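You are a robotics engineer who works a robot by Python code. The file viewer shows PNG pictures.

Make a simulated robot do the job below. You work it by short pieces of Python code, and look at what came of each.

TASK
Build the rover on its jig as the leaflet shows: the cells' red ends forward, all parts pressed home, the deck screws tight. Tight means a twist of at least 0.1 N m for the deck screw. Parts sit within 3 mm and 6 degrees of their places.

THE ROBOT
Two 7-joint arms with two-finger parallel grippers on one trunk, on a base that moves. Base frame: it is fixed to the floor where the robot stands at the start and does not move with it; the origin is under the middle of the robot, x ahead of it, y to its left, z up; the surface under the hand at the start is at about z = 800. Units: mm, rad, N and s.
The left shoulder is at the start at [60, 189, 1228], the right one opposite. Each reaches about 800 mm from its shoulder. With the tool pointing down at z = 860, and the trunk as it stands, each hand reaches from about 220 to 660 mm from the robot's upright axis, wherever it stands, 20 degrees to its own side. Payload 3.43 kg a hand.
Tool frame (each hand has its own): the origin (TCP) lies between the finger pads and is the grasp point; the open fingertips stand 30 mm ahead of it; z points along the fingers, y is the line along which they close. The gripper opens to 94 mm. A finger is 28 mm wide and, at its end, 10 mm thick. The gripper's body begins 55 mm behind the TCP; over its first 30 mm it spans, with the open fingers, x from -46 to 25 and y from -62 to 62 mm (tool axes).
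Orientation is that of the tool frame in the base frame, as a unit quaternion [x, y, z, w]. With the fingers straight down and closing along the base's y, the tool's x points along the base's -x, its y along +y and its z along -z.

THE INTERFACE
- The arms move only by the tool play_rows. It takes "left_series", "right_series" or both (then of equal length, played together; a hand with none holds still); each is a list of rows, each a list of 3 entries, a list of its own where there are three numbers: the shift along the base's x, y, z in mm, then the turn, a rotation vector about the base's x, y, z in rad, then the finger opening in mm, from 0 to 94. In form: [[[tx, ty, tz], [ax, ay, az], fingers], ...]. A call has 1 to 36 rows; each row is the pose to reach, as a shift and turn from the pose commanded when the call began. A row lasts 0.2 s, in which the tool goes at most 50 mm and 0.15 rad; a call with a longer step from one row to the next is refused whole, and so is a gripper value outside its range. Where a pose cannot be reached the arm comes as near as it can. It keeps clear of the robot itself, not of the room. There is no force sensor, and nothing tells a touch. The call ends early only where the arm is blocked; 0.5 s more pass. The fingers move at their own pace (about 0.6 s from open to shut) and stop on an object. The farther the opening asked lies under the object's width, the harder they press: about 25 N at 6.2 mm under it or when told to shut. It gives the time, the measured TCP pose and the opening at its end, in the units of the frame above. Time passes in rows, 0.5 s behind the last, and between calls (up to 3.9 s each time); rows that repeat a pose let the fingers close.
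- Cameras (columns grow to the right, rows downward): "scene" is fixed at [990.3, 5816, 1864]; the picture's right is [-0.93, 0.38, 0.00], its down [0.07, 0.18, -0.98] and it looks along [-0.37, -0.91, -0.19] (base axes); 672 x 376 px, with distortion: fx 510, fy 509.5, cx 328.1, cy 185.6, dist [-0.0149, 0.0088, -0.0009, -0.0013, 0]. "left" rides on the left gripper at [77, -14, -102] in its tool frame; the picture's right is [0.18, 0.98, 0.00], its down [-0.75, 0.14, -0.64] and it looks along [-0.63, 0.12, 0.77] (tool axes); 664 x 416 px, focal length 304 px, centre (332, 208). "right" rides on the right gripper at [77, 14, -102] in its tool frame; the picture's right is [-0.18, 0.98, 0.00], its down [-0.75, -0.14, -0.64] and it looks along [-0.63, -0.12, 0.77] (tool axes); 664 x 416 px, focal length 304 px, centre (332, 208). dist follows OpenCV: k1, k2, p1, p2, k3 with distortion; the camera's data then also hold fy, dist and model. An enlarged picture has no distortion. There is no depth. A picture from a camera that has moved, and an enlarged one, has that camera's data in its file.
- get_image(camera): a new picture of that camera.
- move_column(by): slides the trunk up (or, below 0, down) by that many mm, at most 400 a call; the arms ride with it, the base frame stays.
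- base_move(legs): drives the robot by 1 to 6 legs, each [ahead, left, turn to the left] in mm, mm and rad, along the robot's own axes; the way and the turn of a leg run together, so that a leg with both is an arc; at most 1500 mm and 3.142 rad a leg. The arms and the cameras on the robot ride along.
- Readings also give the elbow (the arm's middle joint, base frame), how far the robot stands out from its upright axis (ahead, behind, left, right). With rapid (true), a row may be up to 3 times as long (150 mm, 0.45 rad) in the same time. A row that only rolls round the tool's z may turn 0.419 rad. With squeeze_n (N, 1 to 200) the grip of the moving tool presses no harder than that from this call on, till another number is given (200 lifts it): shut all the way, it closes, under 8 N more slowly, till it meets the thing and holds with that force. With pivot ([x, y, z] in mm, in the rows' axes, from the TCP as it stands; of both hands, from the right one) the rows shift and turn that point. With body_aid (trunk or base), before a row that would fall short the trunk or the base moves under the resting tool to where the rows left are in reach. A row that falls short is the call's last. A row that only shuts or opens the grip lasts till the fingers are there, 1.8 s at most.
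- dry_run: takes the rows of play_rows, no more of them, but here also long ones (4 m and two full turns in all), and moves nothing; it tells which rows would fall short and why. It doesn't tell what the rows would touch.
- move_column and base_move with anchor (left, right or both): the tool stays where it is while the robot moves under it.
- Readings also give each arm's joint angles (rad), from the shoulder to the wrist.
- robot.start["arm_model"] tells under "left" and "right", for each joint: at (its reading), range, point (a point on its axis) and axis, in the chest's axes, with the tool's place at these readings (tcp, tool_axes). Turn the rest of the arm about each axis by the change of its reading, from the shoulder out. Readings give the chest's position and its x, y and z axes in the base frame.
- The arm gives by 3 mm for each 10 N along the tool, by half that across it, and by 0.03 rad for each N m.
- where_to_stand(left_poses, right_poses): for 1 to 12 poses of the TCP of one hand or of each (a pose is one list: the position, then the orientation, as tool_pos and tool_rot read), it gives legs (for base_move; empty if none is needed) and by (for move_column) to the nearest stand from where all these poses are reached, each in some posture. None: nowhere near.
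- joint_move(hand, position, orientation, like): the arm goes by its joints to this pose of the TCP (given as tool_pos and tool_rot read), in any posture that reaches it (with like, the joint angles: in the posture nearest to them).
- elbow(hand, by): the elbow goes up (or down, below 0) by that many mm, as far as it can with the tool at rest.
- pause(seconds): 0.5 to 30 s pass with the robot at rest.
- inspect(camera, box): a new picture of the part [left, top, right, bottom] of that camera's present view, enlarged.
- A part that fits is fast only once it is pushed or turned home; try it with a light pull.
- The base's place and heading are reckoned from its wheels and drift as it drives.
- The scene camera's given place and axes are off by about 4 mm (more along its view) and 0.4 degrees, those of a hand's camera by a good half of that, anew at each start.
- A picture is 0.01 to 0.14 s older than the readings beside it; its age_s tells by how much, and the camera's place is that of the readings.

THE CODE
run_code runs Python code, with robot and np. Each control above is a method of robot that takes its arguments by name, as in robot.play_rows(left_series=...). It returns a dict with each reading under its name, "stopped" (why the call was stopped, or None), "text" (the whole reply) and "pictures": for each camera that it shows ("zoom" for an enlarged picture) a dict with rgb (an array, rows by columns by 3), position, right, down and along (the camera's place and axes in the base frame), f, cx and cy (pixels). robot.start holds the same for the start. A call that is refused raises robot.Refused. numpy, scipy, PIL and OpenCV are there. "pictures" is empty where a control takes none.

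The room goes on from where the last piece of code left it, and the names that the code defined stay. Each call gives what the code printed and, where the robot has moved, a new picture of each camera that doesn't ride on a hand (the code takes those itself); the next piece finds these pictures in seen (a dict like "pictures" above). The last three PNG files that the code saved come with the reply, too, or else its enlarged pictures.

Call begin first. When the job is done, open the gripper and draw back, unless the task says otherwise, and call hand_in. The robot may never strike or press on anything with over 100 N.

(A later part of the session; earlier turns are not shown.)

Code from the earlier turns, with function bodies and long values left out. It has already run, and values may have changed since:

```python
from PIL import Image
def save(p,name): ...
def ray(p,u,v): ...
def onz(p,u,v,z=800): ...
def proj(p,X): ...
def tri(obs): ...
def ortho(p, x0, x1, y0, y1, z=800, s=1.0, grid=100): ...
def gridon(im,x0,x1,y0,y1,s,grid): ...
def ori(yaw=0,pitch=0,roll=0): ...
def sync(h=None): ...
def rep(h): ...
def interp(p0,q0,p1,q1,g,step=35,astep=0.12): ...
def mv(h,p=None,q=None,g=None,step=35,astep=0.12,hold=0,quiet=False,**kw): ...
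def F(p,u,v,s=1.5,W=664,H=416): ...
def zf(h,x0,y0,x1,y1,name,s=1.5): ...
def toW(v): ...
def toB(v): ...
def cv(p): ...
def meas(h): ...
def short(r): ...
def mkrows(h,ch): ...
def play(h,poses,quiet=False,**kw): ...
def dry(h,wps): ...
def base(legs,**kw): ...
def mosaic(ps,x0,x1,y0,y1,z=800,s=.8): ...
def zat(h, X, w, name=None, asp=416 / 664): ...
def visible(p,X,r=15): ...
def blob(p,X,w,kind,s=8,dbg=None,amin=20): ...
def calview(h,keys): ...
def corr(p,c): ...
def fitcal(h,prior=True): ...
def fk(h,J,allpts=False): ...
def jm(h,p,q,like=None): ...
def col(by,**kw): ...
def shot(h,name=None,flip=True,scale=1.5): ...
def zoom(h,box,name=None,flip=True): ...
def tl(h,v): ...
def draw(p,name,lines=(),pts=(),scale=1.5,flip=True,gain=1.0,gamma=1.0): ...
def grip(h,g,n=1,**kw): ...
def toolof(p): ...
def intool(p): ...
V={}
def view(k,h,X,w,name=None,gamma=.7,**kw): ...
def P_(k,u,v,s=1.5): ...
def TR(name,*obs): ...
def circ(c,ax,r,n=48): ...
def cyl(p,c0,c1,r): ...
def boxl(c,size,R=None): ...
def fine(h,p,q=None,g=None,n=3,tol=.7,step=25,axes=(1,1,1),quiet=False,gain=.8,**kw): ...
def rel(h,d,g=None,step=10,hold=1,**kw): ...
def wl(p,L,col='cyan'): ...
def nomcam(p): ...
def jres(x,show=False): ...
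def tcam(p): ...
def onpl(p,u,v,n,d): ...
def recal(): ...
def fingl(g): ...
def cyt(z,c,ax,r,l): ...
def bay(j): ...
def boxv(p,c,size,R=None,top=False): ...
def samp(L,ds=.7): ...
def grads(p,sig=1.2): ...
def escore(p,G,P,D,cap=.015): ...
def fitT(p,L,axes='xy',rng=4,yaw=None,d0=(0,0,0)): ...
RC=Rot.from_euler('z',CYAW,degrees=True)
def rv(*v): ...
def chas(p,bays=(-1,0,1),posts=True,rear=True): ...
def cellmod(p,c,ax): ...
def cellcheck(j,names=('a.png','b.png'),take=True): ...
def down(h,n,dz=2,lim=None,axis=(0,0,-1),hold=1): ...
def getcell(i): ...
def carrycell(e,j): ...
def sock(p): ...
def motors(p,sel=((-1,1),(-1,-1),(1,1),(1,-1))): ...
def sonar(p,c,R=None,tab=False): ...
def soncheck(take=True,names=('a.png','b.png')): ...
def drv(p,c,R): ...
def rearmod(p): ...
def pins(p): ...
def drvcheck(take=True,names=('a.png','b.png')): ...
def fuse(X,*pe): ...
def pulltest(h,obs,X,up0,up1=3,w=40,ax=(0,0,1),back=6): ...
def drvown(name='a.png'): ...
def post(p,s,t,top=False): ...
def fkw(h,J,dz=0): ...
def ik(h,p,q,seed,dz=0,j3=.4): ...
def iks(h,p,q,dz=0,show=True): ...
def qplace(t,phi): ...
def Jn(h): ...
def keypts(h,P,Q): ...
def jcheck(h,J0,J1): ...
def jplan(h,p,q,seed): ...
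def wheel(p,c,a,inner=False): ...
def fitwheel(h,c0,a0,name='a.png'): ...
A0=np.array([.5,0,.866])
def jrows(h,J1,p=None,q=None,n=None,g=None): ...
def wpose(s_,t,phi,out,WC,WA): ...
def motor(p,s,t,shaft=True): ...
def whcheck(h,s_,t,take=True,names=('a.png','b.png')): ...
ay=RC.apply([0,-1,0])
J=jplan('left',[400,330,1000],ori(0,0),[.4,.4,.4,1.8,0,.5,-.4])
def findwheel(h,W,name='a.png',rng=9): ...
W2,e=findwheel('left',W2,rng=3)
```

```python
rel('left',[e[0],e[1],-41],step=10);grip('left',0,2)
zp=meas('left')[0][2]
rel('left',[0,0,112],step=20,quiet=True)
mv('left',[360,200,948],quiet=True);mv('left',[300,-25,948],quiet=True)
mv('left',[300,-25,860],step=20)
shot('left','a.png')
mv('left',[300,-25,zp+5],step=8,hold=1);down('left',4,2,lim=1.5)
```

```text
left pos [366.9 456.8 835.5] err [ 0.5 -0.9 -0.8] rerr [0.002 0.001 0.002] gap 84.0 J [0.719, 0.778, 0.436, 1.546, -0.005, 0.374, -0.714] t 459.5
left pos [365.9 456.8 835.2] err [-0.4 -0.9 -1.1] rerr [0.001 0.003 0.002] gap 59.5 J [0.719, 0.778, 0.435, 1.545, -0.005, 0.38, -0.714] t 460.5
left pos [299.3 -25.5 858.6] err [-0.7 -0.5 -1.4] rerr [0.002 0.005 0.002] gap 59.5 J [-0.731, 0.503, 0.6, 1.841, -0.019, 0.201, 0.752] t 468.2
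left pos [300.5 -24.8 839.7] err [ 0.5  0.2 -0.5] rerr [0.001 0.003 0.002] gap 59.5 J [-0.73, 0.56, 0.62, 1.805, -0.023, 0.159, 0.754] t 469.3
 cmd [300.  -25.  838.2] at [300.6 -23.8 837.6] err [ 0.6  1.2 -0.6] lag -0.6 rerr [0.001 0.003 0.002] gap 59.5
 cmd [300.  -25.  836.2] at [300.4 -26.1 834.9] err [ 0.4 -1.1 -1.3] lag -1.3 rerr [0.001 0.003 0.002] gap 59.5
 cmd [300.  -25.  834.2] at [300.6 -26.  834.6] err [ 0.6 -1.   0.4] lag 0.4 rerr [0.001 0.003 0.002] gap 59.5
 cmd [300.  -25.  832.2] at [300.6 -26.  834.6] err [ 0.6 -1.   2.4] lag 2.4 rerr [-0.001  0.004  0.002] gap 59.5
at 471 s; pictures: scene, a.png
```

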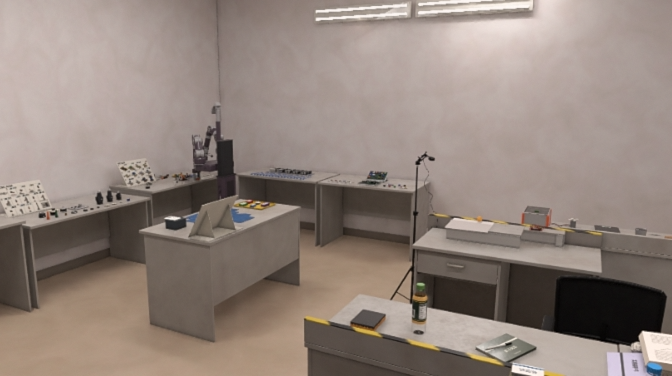

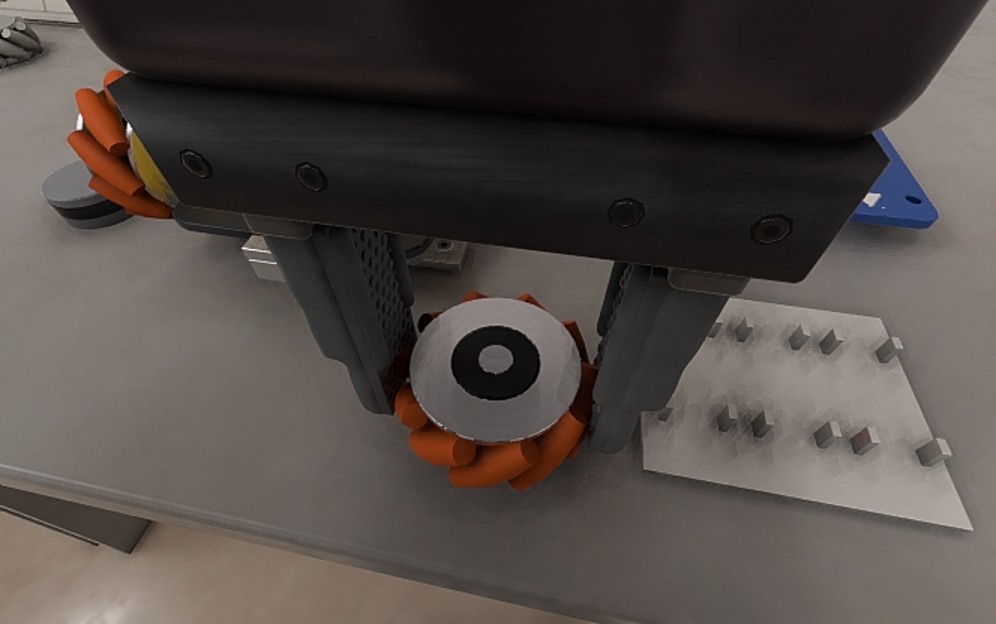

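```python
rel('left',[0,0,2.5],quiet=True);grip('left',72,2,quiet=True)
rel('left',[0,0,115],step=20,quiet=True)
mv('left',[420,250,960],g=94,quiet=True)
W2=np.array([300.5,-25.5,813])
iks('right',W2+[0,-8,23.5],ori(90,30));print()
iks('right',W2+[0,-8,130],ori(90,30));print(Jn('right'))
```

```text
[-0.21  0.78  0.4   2.18 -1.03 -0.61 -0.38] wrist [ 300. -136. 1014.]
   [-0.21  0.2   1.26  1.61  1.66  0.51 -3.  ] wrist [ 301. -136. 1014.]
   [-0.21  0.78  0.4   2.18  2.11  0.61  2.76] wrist [ 301. -136. 1014.]

   [-0.21  0.34  0.4   2.3  -1.52 -0.51  0.19] wrist [ 300. -136. 1121.]
   [-0.21  0.34  0.4   2.3   1.62  0.51 -2.95] wrist [ 301. -136. 1121.]
[ 0.298  0.218  0.565  1.934  0.433  0.417 -1.74 ]
at 477 s; pictures: scene
```

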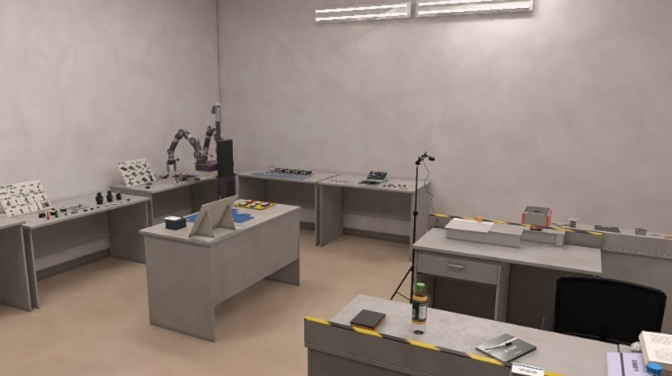

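```python
J=jplan('right',[330,-80,975],ori(90,30),[-.1,.35,.4,2.2,-1.6,-.5,.2])
jm('right',[330,-80,975],ori(90,30),J)
mv('right',W2+[0,-8,110],ori(90,30),g=80,quiet=True)
fine('right',W2+[0,-8,55],ori(90,30))
W2,e=findwheel('right',W2,rng=5)
```

```text
J [-0.02  0.25  0.4   2.21 -2.   -0.58  0.53] 0.0 0.0
sweep min [ 268. -348.  901.] max [ 503.  -53. 1075.]
None []
right pos [329.4 -81.2 975.3] err [-0.6 -1.2  0.3] rerr [ 0.001  0.001 -0.002] gap 94.0 J [-0.019, 0.271, 0.368, 2.243, -1.972, -0.574, 0.494] t 479.9
right at [300.3 -34.3 867.5] e [-0.2 -0.8 -0.5] re [-0.002  0.001 -0.001] off [-1.3 -0.1  0.6] it 2 gap 80.2 J [-0.215, 0.356, 0.82, 1.986, -1.321, -0.529, -0.04]
fit [-0.71  2.32  0.  ] yaw 0.0 score 0.99
wheel [299.8 -23.2 813. ] rel [  0.8  10.6 -56.3]
at 484 s; pictures: scene, a.png
```

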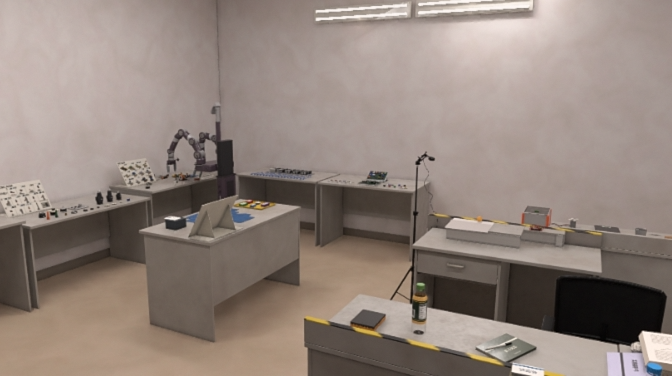

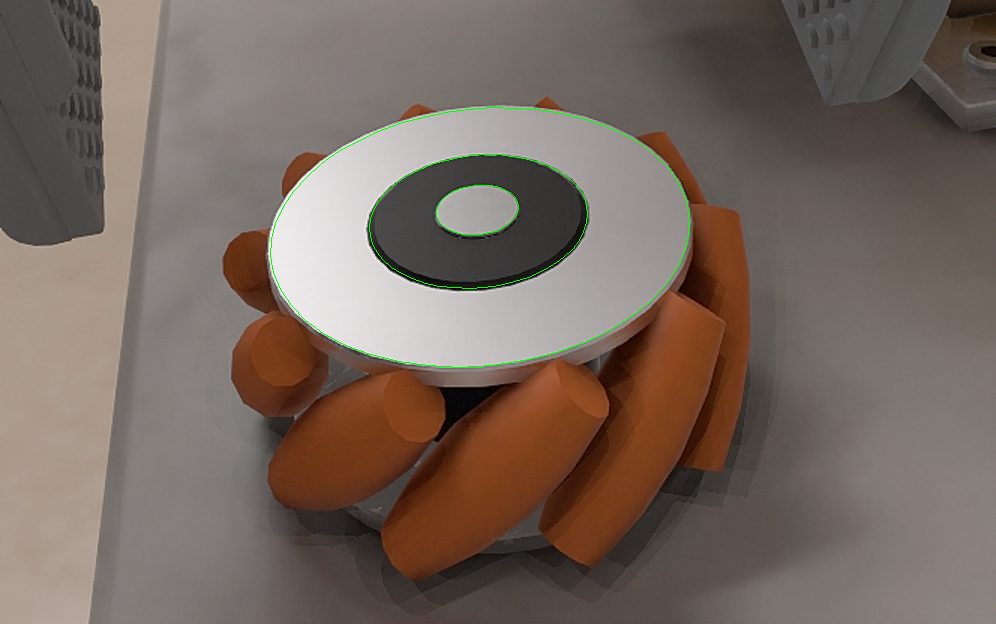

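```python
rel('right',[.8,1,-31],step=8)
grip('right',0,2)
rel('right',[0,0,40],step=8)
WC,WA=fitwheel('right',np.array([4.8,0,24.3]),A0)
rel('right',[20,-30,90],step=25,quiet=True)
p,q=wpose(1,-1,3,40,WC,WA);print(p)
J=jplan('right',p+[0,-10,90],q,[.05,1,.4,1.2,-1.9,-1.2,-2.5])
```

```text
right pos [300.2 -32.7 837.1] err [ 0.2 -0.1 -0.5] rerr [-0.002  0.001 -0.001] gap 80.2 J [-0.216, 0.421, 0.92, 1.862, -1.257, -0.541, -0.113] t 484.9
right pos [301.4 -33.9 838.3] err [ 1.4 -1.3  0.7] rerr [-0.002  0.001 -0.001] gap 59.5 J [-0.215, 0.419, 0.918, 1.866, -1.257, -0.539, -0.113] t 486.1
right pos [300.7 -32.7 879.5] err [ 0.8 -0.   1.9] rerr [-0.002  0.001 -0.001] gap 59.5 J [-0.218, 0.332, 0.798, 2.009, -1.361, -0.524, 0.01] t 487.7
fit [ 0.05 -0.28  0.21] yaw 0.0 score 0.98
wheel in tool [ 4.8  -0.39 24.56] [ 0.5   -0.012  0.866] tilt deg [ 0.78 -0.03] score 0.9929263662283454
[521.098 -68.004 860.695]
J [ 0.15  0.88  0.4   1.26 -2.   -1.23 -2.44] 0.0 0.0
sweep min [ 257. -213.  895.] max [ 585.   16. 1101.]
at 489 s; pictures: scene, a.png
```

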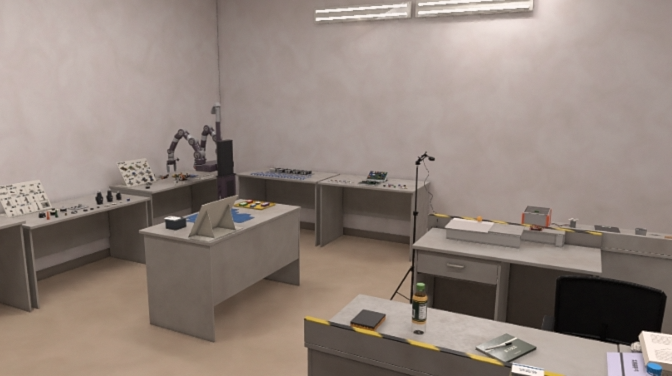

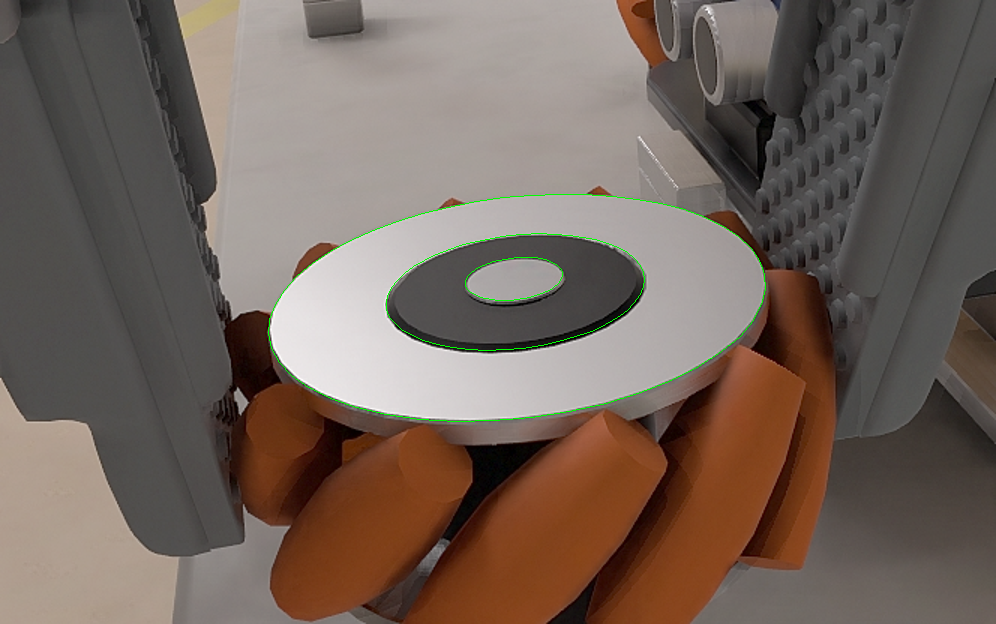

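```python
jrows('right',J,p+[0,-10,90],q)
mv('left',[510,100,940],ori(-90,10))
p,q=wpose(1,-1,3,24,WC,WA)
mv('right',p+[0,0,40],q,quiet=True)
fine('right',p,q,step=10)
e=whcheck('right',1,-1)
```

```text
right pos [521.1 -78.9 950.1] err [-0.  -0.9 -0.6] rerr [ 0.005 -0.002 -0.001] gap 59.5 J [0.147, 0.791, 0.581, 1.127, -2.007, -1.246, -2.412] t 496.3
left pos [511.4  99.4 939.1] err [ 1.4 -0.6 -0.9] rerr [-0.001 -0.004 -0.002] gap 93.9 J [-0.119, 0.681, 0.274, 1.487, 0.272, 0.693, -1.662] t 499.6
right at [523.  -51.6 860.9] e [1.7 0.4 0.2] re [ 0.001 -0.001  0.001] off [ 0.9  1.1 -0.6] it 2 gap 59.5 J [0.087, 1.037, 0.588, 0.972, -1.936, -1.175, -2.491]
fit [ 0.5  -2.78  0.98] yaw 0.0 score 0.73
fit [-0.36  3.77  3.67] yaw 0.0 score 0.63
fit [ 0.26 -2.83 -0.87] yaw 0.0 score 0.74
own [  0.7 -20.8  -1.2] obs [  1.  -23.6  -2.1] axis [-0.001  1.    -0.001]
FUSED [  0.8  -21.58  -0.27]
at 503 s; pictures: scene, a.png, b.png
```

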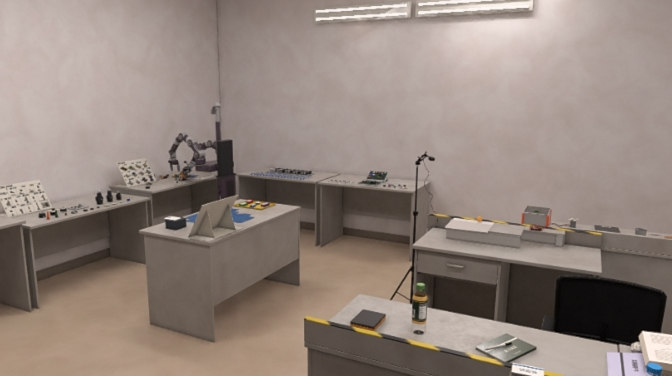

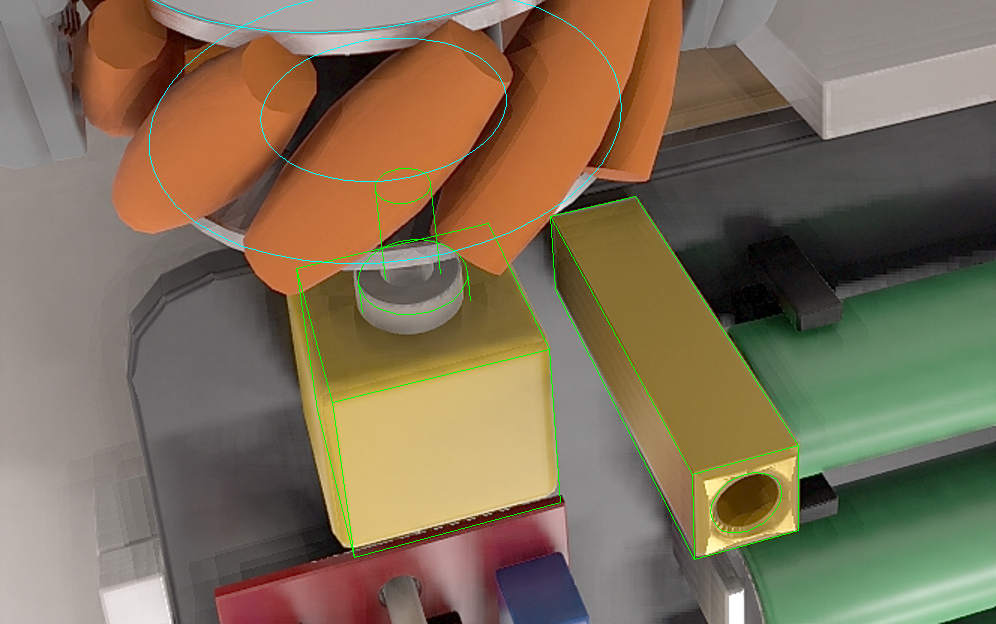

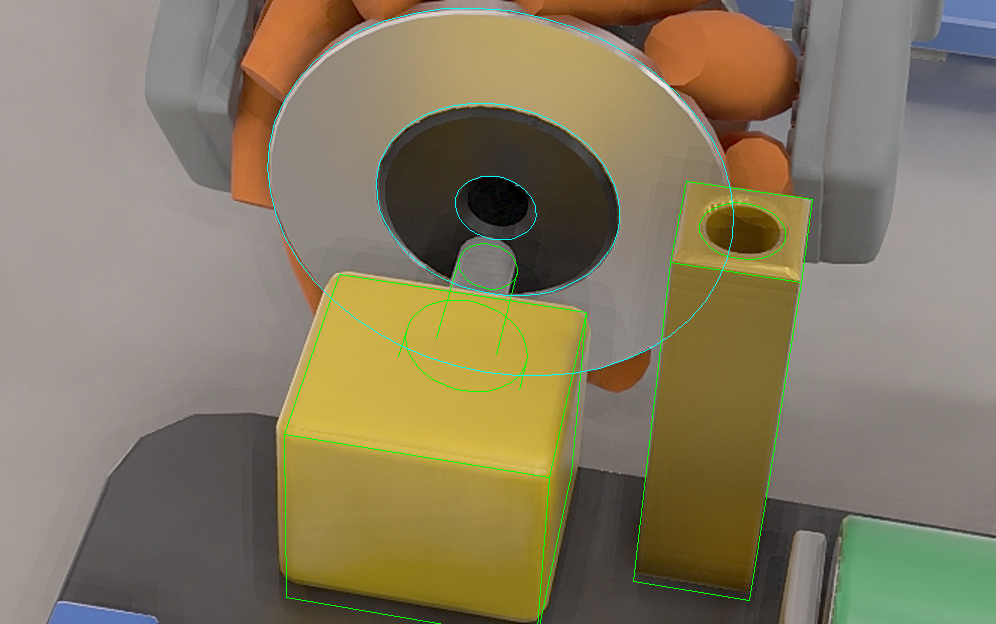

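```python
def pushwheel(h,s_,t,e):
    ay=RC.apply([0,-t,0])
    rel(h,ay*(abs(e[1])-15.5)+[-e[0]*.9,0,-e[2]*.9],step=4,hold=2,quiet=True)
    e=whcheck(h,s_,t,names=(None,None))
    if max(abs(e[0]),abs(e[2]))>.6:
        rel(h,[-e[0]*.8,0,-e[2]*.8],hold=2,quiet=True);e=whcheck(h,s_,t,names=(None,None))
    rel(h,[-e[0]*.7,0,-e[2]*.7],quiet=True)
    down(h,int((abs(e[1])+1)/2),2,lim=3,axis=ay)
    e=whcheck(h,s_,t,names=(None,None))
    if abs(e[1])<5:
        down(h,6,1.5,lim=4.5,axis=ay)
    return whcheck(h,s_,t)
e=pushwheel('right',1,-1,e)
```

```text
fit [-0.48 -3.92 -0.31] yaw 0.0 score 0.61
fit [-0.27 -3.41 -2.31] yaw 0.0 score 0.64
fit [0.19 4.29 4.24] yaw 0.0 score 0.62
own [ -0.1 -15.5  -1.2] obs [  0.1 -11.2   3.1] axis [-0.001  1.    -0.   ]
FUSED [  0.33 -15.59  -0.93]
fit [ 1.05 -3.37  0.98] yaw 0.0 score 0.6
fit [-0.23 -3.39 -2.32] yaw 0.0 score 0.63
fit [0.68 1.91 3.84] yaw 0.0 score 0.61
own [ -0.6 -13.9  -1.1] obs [  0.  -12.    2.8] axis [-0.001  1.    -0.   ]
FUSED [ -0.01 -14.83   0.24]
 cmd [520.9 -42.9 860.9] at [520.7 -44.5 861.3] err [-0.1 -1.6  0.4] lag 1.6 rerr [ 0.001 -0.001  0.001] gap 59.5
 cmd [520.9 -40.9 860.9] at [521.7 -42.3 861.7] err [ 0.8 -1.5  0.8] lag 1.4 rerr [-0.002 -0.002 -0.   ] gap 59.5
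 cmd [520.9 -38.9 860.9] at [522.3 -41.  861.1] err [ 1.4 -2.1  0.2] lag 2.1 rerr [-0.005 -0.002 -0.003] gap 59.5
 cmd [520.9 -36.9 860.9] at [521.  -35.6 860.3] err [ 0.   1.2 -0.6] lag -1.2 rerr [-0.002 -0.002 -0.   ] gap 59.5
 cmd [520.9 -34.9 860.9] at [521.2 -34.5 861. ] err [0.2 0.4 0.1] lag -0.4 rerr [-0.002 -0.002 -0.   ] gap 59.5
 cmd [521.  -32.9 860.9] at [522.1 -32.8 860.9] err [ 1.2  0.1 -0. ] lag -0.1 rerr [-0.002 -0.001 -0.002] gap 59.5
 cmd [521.  -30.9 860.9] at [520.9 -30.9 860. ] err [-0.1 -0.  -0.9] lag 0.0 rerr [-0.002 -0.002 -0.   ] gap 59.5
fit [ 0.31 -2.04  0.81] yaw 0.0 score 0.49
fit [-1.01 -0.1  -0.12] yaw 0.0 score 0.64
fit [ 1.05 -2.22 -1.14] yaw 0.0 score 0.5
own [ 0.5 -1.1 -0.3] obs [ 1.6 -3.3 -1.4] axis [ 0.001  1.    -0.002]
FUSED [ 0.97 -1.49  0.36]
 cmd [521.  -29.4 860.9] at [521.4 -29.6 860.9] err [ 0.4 -0.2 -0. ] lag 0.2 rerr [-0.003 -0.001  0.003] gap 59.5
 cmd [521.  -27.9 860.9] at [521.2 -29.7 860.8] err [ 0.1 -1.8 -0.1] lag 1.8 rerr [-0.002 -0.002 -0.   ] gap 59.5
 cmd [521.  -26.4 860.9] at [521.3 -29.5 861.4] err [ 0.3 -3.2  0.5] lag 3.2 rerr [-0.004 -0.002  0.002] gap 59.5
 cmd [521.1 -24.9 860.9] at [521.6 -29.4 861.3] err [ 0.6 -4.6  0.4] lag 4.6 rerr [-0.005 -0.     0.007] gap 59.5
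fit [ 3.13 -3.35  3.68] yaw 0.0 score 0.49
fit [-0.97 -0.68 -0.17] yaw 0.0 score 0.63
fit [ 2.12 -3.4   1.93] yaw 0.0 score 0.49
own [-0.4  1.3 -2.7] obs [ 1.8 -2.1 -0.8] axis [-0.003  1.    -0.006]
FUSED [ 0.91 -0.73  0.63]
at 512 s; pictures: scene, a.png, b.png
```

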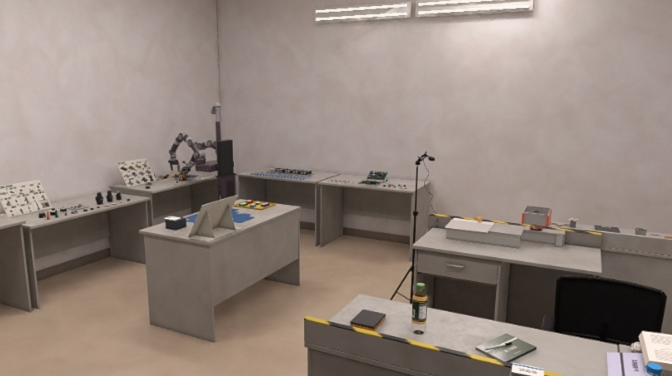

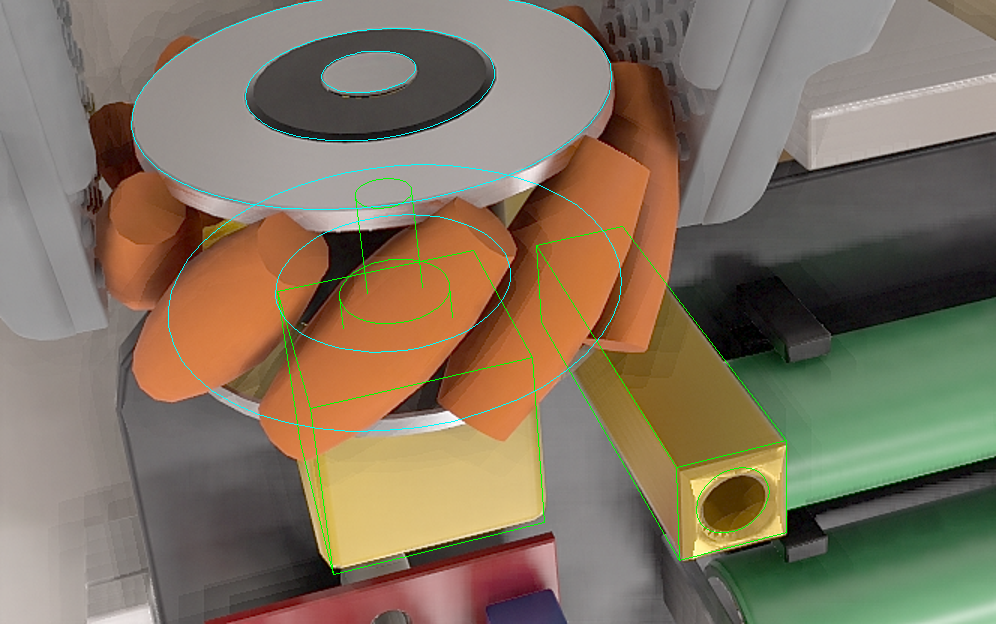

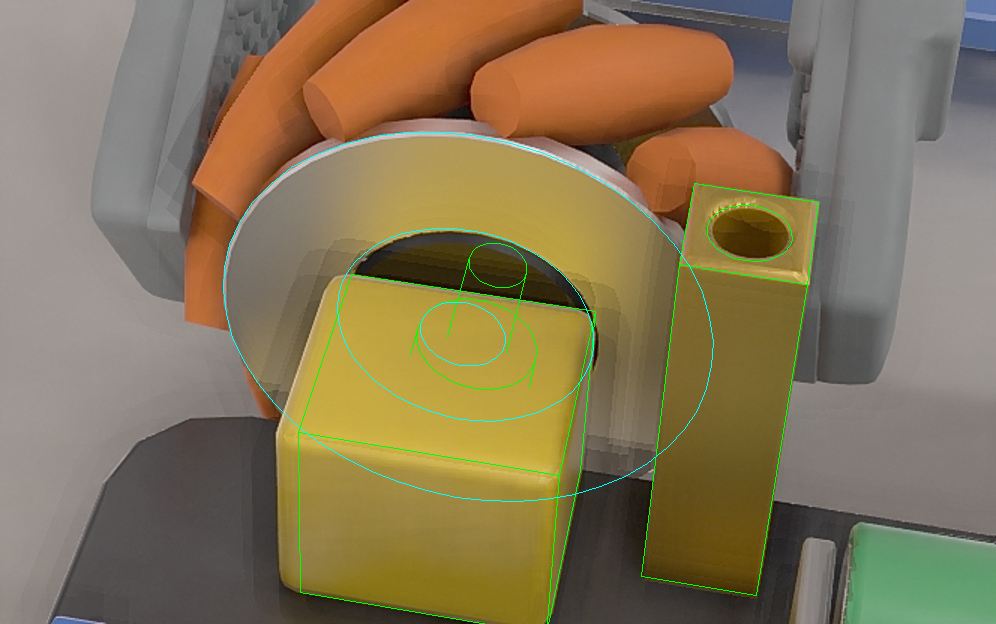

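```python
def finishwheel(h,s_,t,lag=4.6):
    o='right' if h=='left' else 'left';ay=RC.apply([0,-t,0])
    rel(h,-ay*lag,step=3,hold=2,quiet=True);v0=view('t0',o,rv(s_*68,t*60,11),40)
    rel(h,-ay*3.5,step=2,hold=3);v1=view('t',o,rv(s_*68,t*60,11),40)
    a=draw(v0,None,gamma=.6,scale=1);b=draw(v1,None,gamma=.6,scale=1);Image.fromarray(np.hstack([a,b])).save('a.png')
    rel(h,ay*6.5,step=3,hold=1,quiet=True);rel(h,-ay*3.5,step=3,hold=1,quiet=True)
    grip(h,69,2,quiet=True)
    rel(h,-ay*24+[0,0,8],step=6,quiet=True)
    rel(h,-ay*20+[0,0,80],step=20)
finishwheel('right',1,-1)
W3=np.array([565.,463,813])
for yaw in(-50,-30,0,30):
    q=ori(yaw,30);print(yaw);iks('left',W3-q.apply([4.8,0,24.3]),q)
```

```text
right pos [519.5 -32.1 860.4] err [-1.4  0.9 -0.5] rerr [-0.003 -0.001 -0.005] gap 59.5 J [0.047, 1.019, 0.604, 0.984, -1.895, -1.148, -2.494] t 513.9
right pos [520.9 -74.8 949.8] err [ 0.4 -0.8  0.9] rerr [-0.005  0.     0.003] gap 69.0 J [0.136, 0.78, 0.595, 1.124, -2.009, -1.236, -2.405] t 519.5
-50
   [ 0.69  1.4   0.4   0.22 -2.57 -1.19  1.34] wrist [ 494.  548. 1014.]
-30
   [ 0.68  1.15  0.4   0.78 -2.4  -0.76  1.4 ] wrist [ 469.  518. 1014.]
   [ 0.68  1.15  0.4   0.78  0.74  0.76 -1.74] wrist [ 469.  518. 1014.]
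0
   [ 0.61  1.01  0.4   1.12 -2.08 -0.33  1.56] wrist [ 454.  463. 1014.]
   [ 0.61  1.01  0.4   1.12  1.06  0.33 -1.58] wrist [ 454.  463. 1014.]
30
   [ 0.49  0.97  0.4   1.22 -0.61  0.03  0.64] wrist [ 469.  408. 1014.]
   [ 0.49  0.97  0.4   1.22  2.53 -0.03 -2.5 ] wrist [ 469.  408. 1014.]
at 520 s; pictures: scene, a.png
```

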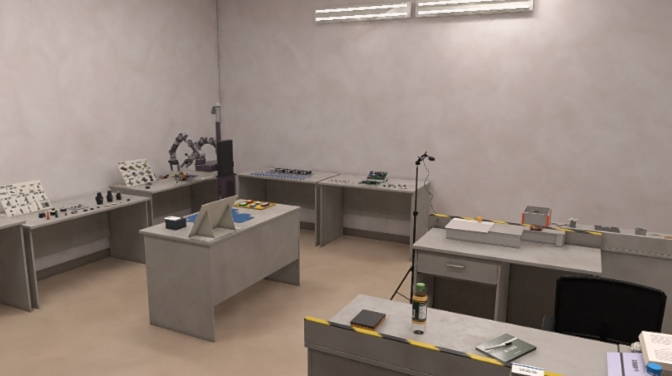

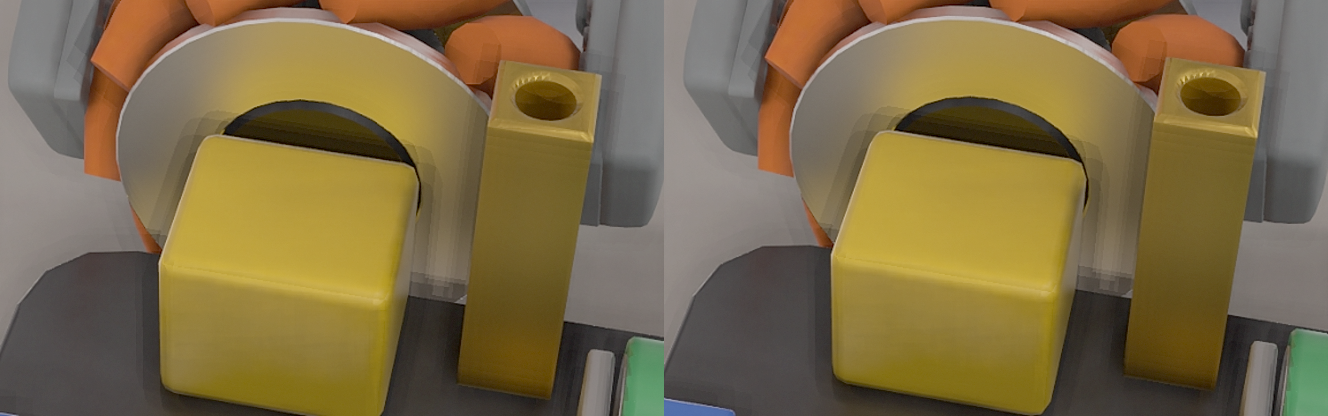

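```python
mv('right',[470,-170,990],quiet=True)
mv('left',[430,260,1000],ori(-40,10),quiet=True)
J=jplan('left',[450,380,990],ori(-40,35),[.6,.7,.4,1.3,-2.4,-.8,1.4])
```

```text
J [ 0.72  0.46  0.4   1.66 -2.19 -0.77  0.97] 0.0 0.0
sweep min [321. 191. 947.] max [ 579.  476. 1118.]
at 523 s; pictures: scene
```

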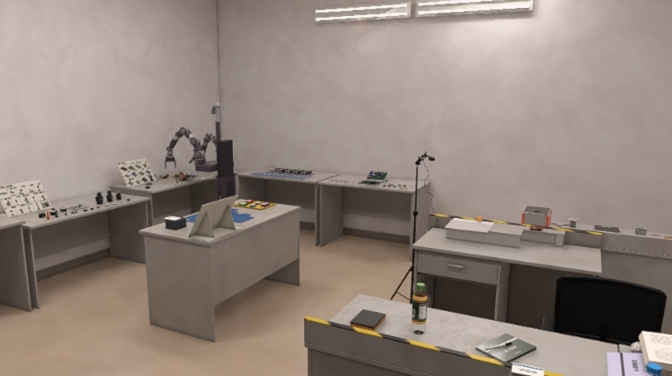

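```python
jm('left',[450,380,990],ori(-40,35),J)
q3=ori(-25,30);o3=-q3.apply([4.8,0,24.3])
mv('left',W3+o3+[-10,0,80],q3,g=82)
W3,e=findwheel('left',W3,rng=12)
fine('left',W3+o3+[0,0,32],q3)
W3,e=findwheel('left',W3,rng=3);print(e+o3)
```

```text
None []
left pos [450.4 379.9 989.6] err [ 0.4 -0.1 -0.4] rerr [-0.001  0.001  0.002] gap 93.9 J [0.728, 0.585, 0.138, 1.817, -2.182, -0.766, 0.946] t 526.6
left pos [547.5 466.4 915.8] err [-0.3  0.  -0.6] rerr [-0.002 -0.002 -0.   ] gap 82.1 J [0.686, 1.042, 0.01, 1.309, -2.356, -0.698, 1.422] t 528.2
fit [2.   0.13 0.  ] yaw 0.0 score 0.87
wheel [567.  463.1 813. ] rel [  19.    -5.  -103.2]
left at [559.4 465.7 867.5] e [-0.3 -0.8 -0.9] re [-0.001 -0.004 -0.001] off [-0.5 -0.3  0.7] it 2 gap 82.1 J [0.67, 1.169, 0.021, 1.204, -2.321, -0.663, 1.395]
fit [-0.02  0.24  0.  ] yaw 0.0 score 0.96
wheel [567.  463.4 813. ] rel [  5.8  -3.7 -54.7]
[ -1.465  -0.365 -31.219]
at 531 s; pictures: scene, a.png
```

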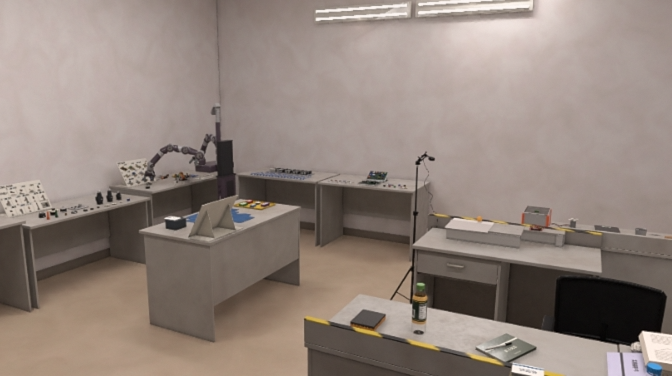

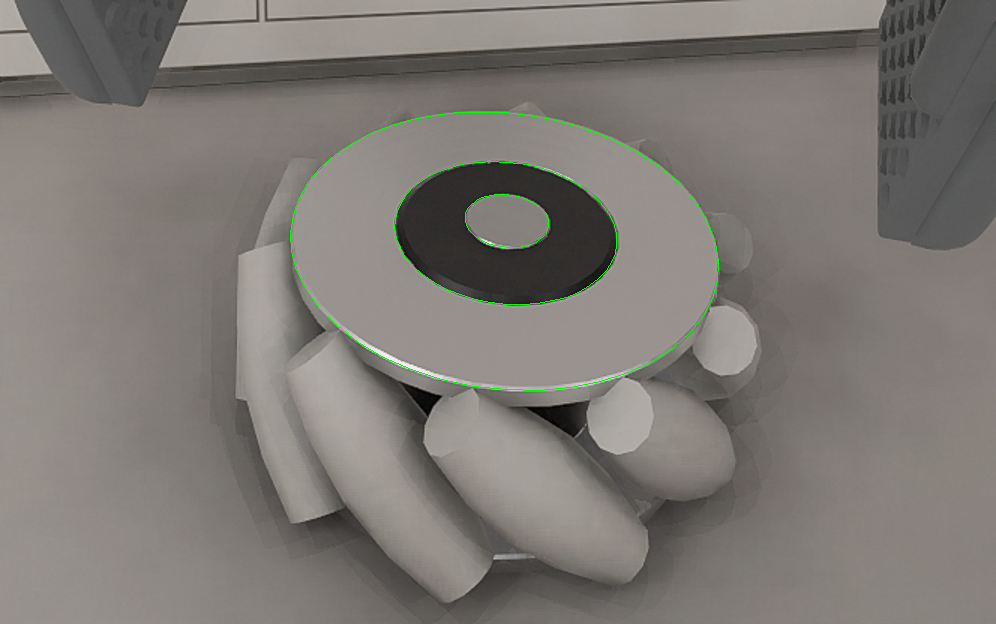

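```python
rel('left',[-1,-.3,-31],step=8)
grip('left',0,2)
rel('left',[-5,0,40],step=8)
WC,WA=fitwheel('left',np.array([4.8,0,24.3]),A0)
mv('left',[480,370,975],ori(-60,33))
p,q=wpose(1,1,0,40,WC,WA);print(p)
J=jplan('left',p+[-10,10,90],q,[.35,1,.4,1.1,-2.2,-1.3,-2.5])
```

```text
left pos [558.6 466.  838.2] err [0.3 0.  0. ] rerr [-0.001 -0.004 -0.001] gap 82.1 J [0.67, 1.236, 0.037, 1.159, -2.288, -0.641, 1.351] t 532.0
left pos [558.6 466.2 837.9] err [ 0.4  0.2 -0.3] rerr [-0.006  0.003 -0.005] gap 60.4 J [0.672, 1.243, 0.031, 1.15, -2.297, -0.648, 1.363] t 533.4
left pos [552.  466.5 876.9] err [-1.3  0.5 -1.3] rerr [-0.006  0.003 -0.005] gap 60.4 J [0.677, 1.129, 0.033, 1.239, -2.321, -0.665, 1.388] t 535.2
fit [0.6  0.43 0.39] yaw 0.0 score 0.92
wheel in tool [ 4.96  0.55 25.36] [0.492 0.001 0.871] tilt deg [-0.04 -0.56] score 0.9340193814351188
left pos [481.3 369.7 976.9] err [ 1.3 -0.3  1.9] rerr [ 0.002  0.006 -0.001] gap 60.4 J [0.649, 0.757, 0.086, 1.567, -2.421, -0.953, 0.949] t 536.9
[523.974 206.175 860.743]
J [ 0.42  0.95  0.4   1.05 -2.22 -1.45 -2.48] 0.0 0.0
sweep min [389. 173. 892.] max [ 599.  504. 1102.]
at 537 s; pictures: scene, a.png
```

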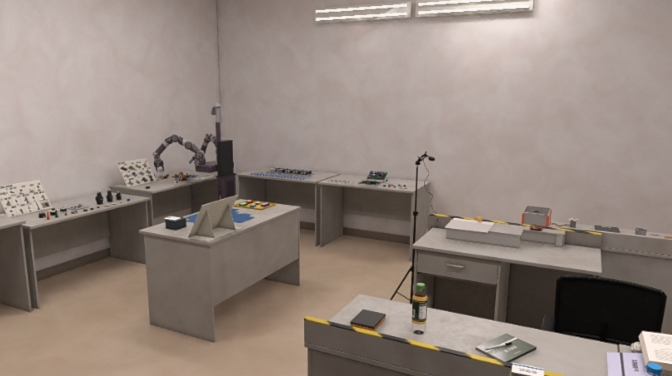

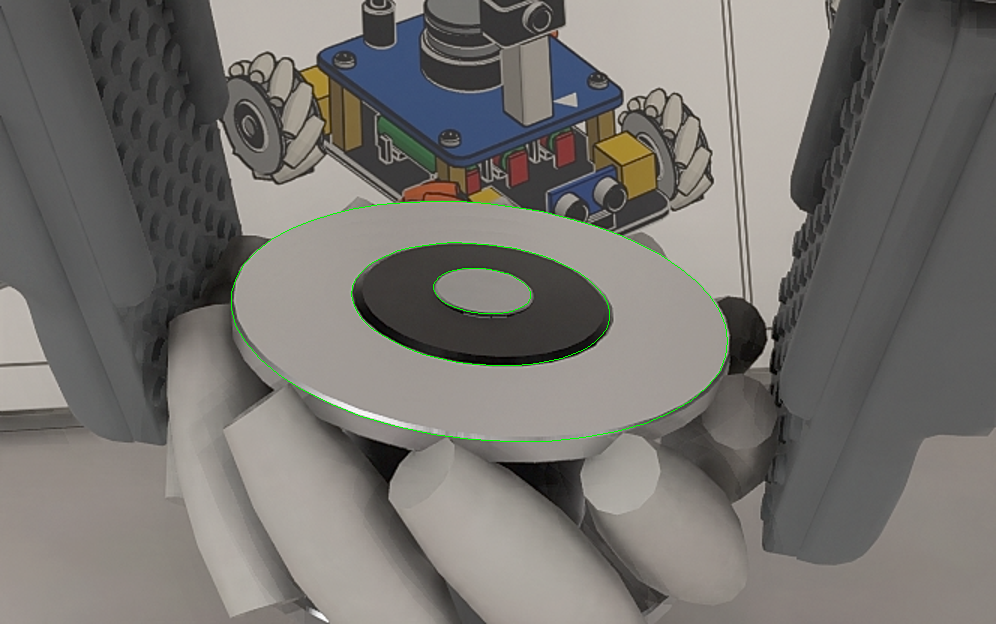

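```python
jrows('left',J,p+[-10,10,90],q)
mv('right',[515,30,945],g=94)
p,q=wpose(1,1,0,24,WC,WA)
mv('left',p+[0,0,40],q,quiet=True)
fine('left',p,q,step=10)
e=whcheck('left',1,1)
```

```text
left pos [514.2 215.8 950.6] err [ 0.2 -0.4 -0.1] rerr [-0.001  0.002  0.001] gap 60.5 J [0.424, 0.988, 0.288, 1.152, -2.218, -1.44, -2.499] t 543.5
right pos [515.4  31.1 945.8] err [0.4 1.1 0.8] rerr [-0.004  0.003  0.005] gap 93.8 J [-0.091, 0.721, 0.667, 1.119, -1.847, -1.11, -2.36] t 545.1
left at [524.4 190.3 860.4] e [ 0.6  0.1 -0.3] re [-0.003  0.003  0.001] off [0. 0. 0.] it 0 gap 60.5 J [0.37, 1.229, 0.293, 0.986, -2.166, -1.363, -2.546]
fit [-0.63  3.76  1.86] yaw 0.0 score 0.68
fit [-0.77 -2.12  3.54] yaw 0.0 score 0.62
fit [1.09 3.98 1.54] yaw 0.0 score 0.67
own [ 1.6 21.9 -3. ] obs [ 2.7 25.9 -1.5] axis [ 0.003 -1.     0.004]
FUSED [ 2.41 24.79  0.12]
at 547 s; pictures: scene, a.png, b.png
```

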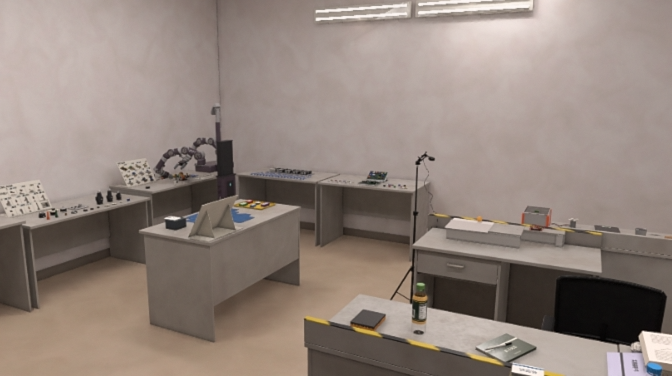

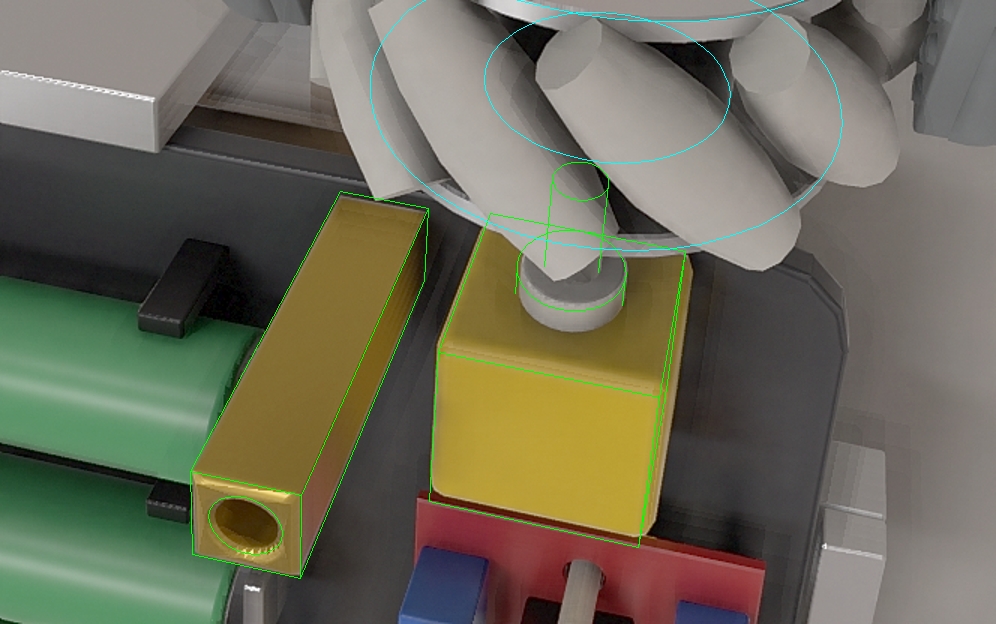

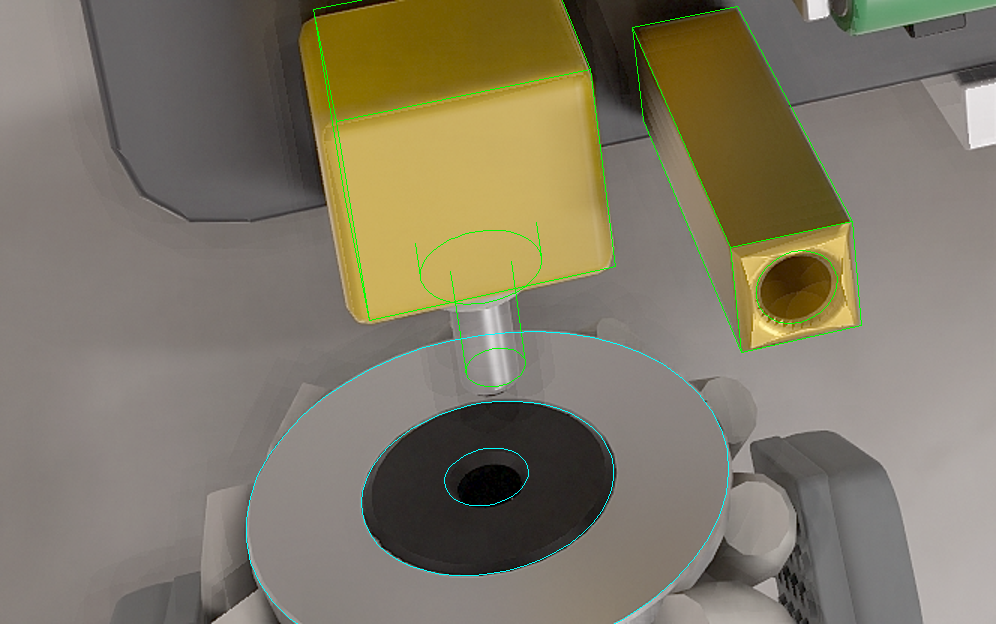

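```python
MX=70.5
def motor(p,s,t,shaft=True):
    L=boxv(p,rv(s*MX,t*45.6,11.2),[24.8,21.5,21.5],RC)
    if shaft:
        L+=cyl(p,rv(s*MX,t*56.5,11),rv(s*MX,t*60.6,11),6)[1:]+cyl(p,rv(s*MX,t*60.6,11),rv(s*MX,t*73,11),3)[1:]
    return L
def whcheck(h,s_,t,take=True,names=('a.png','b.png')):
    o='right' if h=='left' else 'left'
    if take: view('a',h,rv(s_*62,t*58,15),55);view('b',o,rv(s_*68,t*66,11),50)
    seat=rv(s_*MX,t*73.7,11)
    p=V['a'];d,L1=fitT(p,motor(p,s_,t)+post(p,s_,t),'xyz',rng=3.6);P,Q=toolof(p);c=P+Q.apply(WC);a=Q.apply(WA);ea=c-d-seat;draw(p,names[0],L1+[(l,'cyan') for l in wheel(p,c,a)+wheel(p,c,a,True)],gamma=.6)
    p=V['b'];d,L1=fitT(p,motor(p,s_,t)+post(p,s_,t),'xyz',rng=3.6);c=seat+d+ea;e,L2=fitT(p,wheel(p,c,a,True)+[circ(c+a*13,a,4.3)],'xyz',rng=4.2);draw(p,names[1],L1+[(l,'cyan') for l in L2],gamma=.6)
    print('own',ea.round(1),'obs',(ea+e).round(1),'axis',RC.inv().apply(a).round(3))
    return RC.inv().apply(fuse(rv(s_*70,t*66,11),(V['a'],ea),(V['b'],ea+e)))
_fitT=fitT
import io,contextlib
def fitT(*a,**k):
    with contextlib.redirect_stdout(io.StringIO()) as s: r=_fitT(*a,**k)
    if VERB: print(s.getvalue(),end='')
    return r
VERB=False
e=whcheck('left',1,1,False,(None,None))
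e=pushwheel('left',1,1,e)
```

```text
own [ 1.5 22.5 -2.1] obs [ 2.  24.7 -0.6] axis [ 0.003 -1.     0.004]
FUSED [ 1.92 24.35 -0.09]
own [-1.6 11.8 -2.6] obs [-1.  15.3 -1.1] axis [ 0.001 -1.     0.002]
FUSED [-1.08 14.29  0.39]
own [-0.2 13.  -2.3] obs [ 0.3 15.9 -1.1] axis [ 0.001 -1.     0.002]
FUSED [ 0.23 15.01  0.16]
 cmd [523.1 179.3 860.4] at [523.4 180.5 859.5] err [ 0.3  1.2 -0.9] lag 1.2 rerr [-0.001  0.002  0.002] gap 60.5
 cmd [523.1 177.3 860.4] at [523.1 178.5 861.2] err [-0.   1.2  0.8] lag 1.2 rerr [-0.001  0.002  0.002] gap 60.5
 cmd [523.1 175.3 860.4] at [524.6 175.5 859.9] err [ 1.5  0.2 -0.5] lag 0.2 rerr [-0.001  0.002  0.002] gap 60.5
 cmd [523.1 173.3 860.4] at [523.2 173.5 859.8] err [ 0.1  0.2 -0.6] lag 0.2 rerr [-0.001  0.002  0.001] gap 60.5
 cmd [523.  171.3 860.4] at [523.3 170.9 858.7] err [ 0.3 -0.4 -1.7] lag -0.4 rerr [0.001 0.001 0.002] gap 60.5
 cmd [523.  169.3 860.4] at [523.4 170.7 859.8] err [ 0.4  1.4 -0.6] lag 1.4 rerr [-0.001  0.002  0.002] gap 60.5
 cmd [523.  167.3 860.4] at [524.8 168.3 859.7] err [ 1.8  1.  -0.7] lag 1.0 rerr [-0.002  0.002  0.004] gap 60.5
 cmd [523.  165.3 860.4] at [524.7 165.3 860. ] err [ 1.7  0.  -0.4] lag 0.1 rerr [0.001 0.001 0.004] gap 60.4
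own [-0.3 -1.4 -2.3] obs [-0.2  0.4 -0.4] axis [ 0.001 -1.    -0.005]
FUSED [-0.11  0.16 -0.13]
 cmd [523.  163.8 860.4] at [524.6 165.1 860. ] err [ 1.7  1.3 -0.4] lag 1.3 rerr [ 0.004  0.001 -0.001] gap 60.3
 cmd [522.9 162.3 860.4] at [524.6 165.1 860. ] err [ 1.7  2.8 -0.4] lag 2.8 rerr [ 0.004  0.001 -0.001] gap 60.3
 cmd [522.9 160.8 860.4] at [524.2 164.8 860.1] err [ 1.3  4.  -0.3] lag 4.0 rerr [ 0.007  0.001 -0.004] gap 60.3
 cmd [522.9 159.3 860.4] at [524.4 164.7 860.1] err [ 1.5  5.4 -0.3] lag 5.4 rerr [ 0.005  0.    -0.006] gap 60.3
own [-0.1 -1.1 -1.9] obs [-0.1  2.8 -4.1] axis [-0.005 -1.    -0.004]
FUSED [ 0.17  0.07 -0.28]
at 556 s; pictures: scene, a.png, b.png
```

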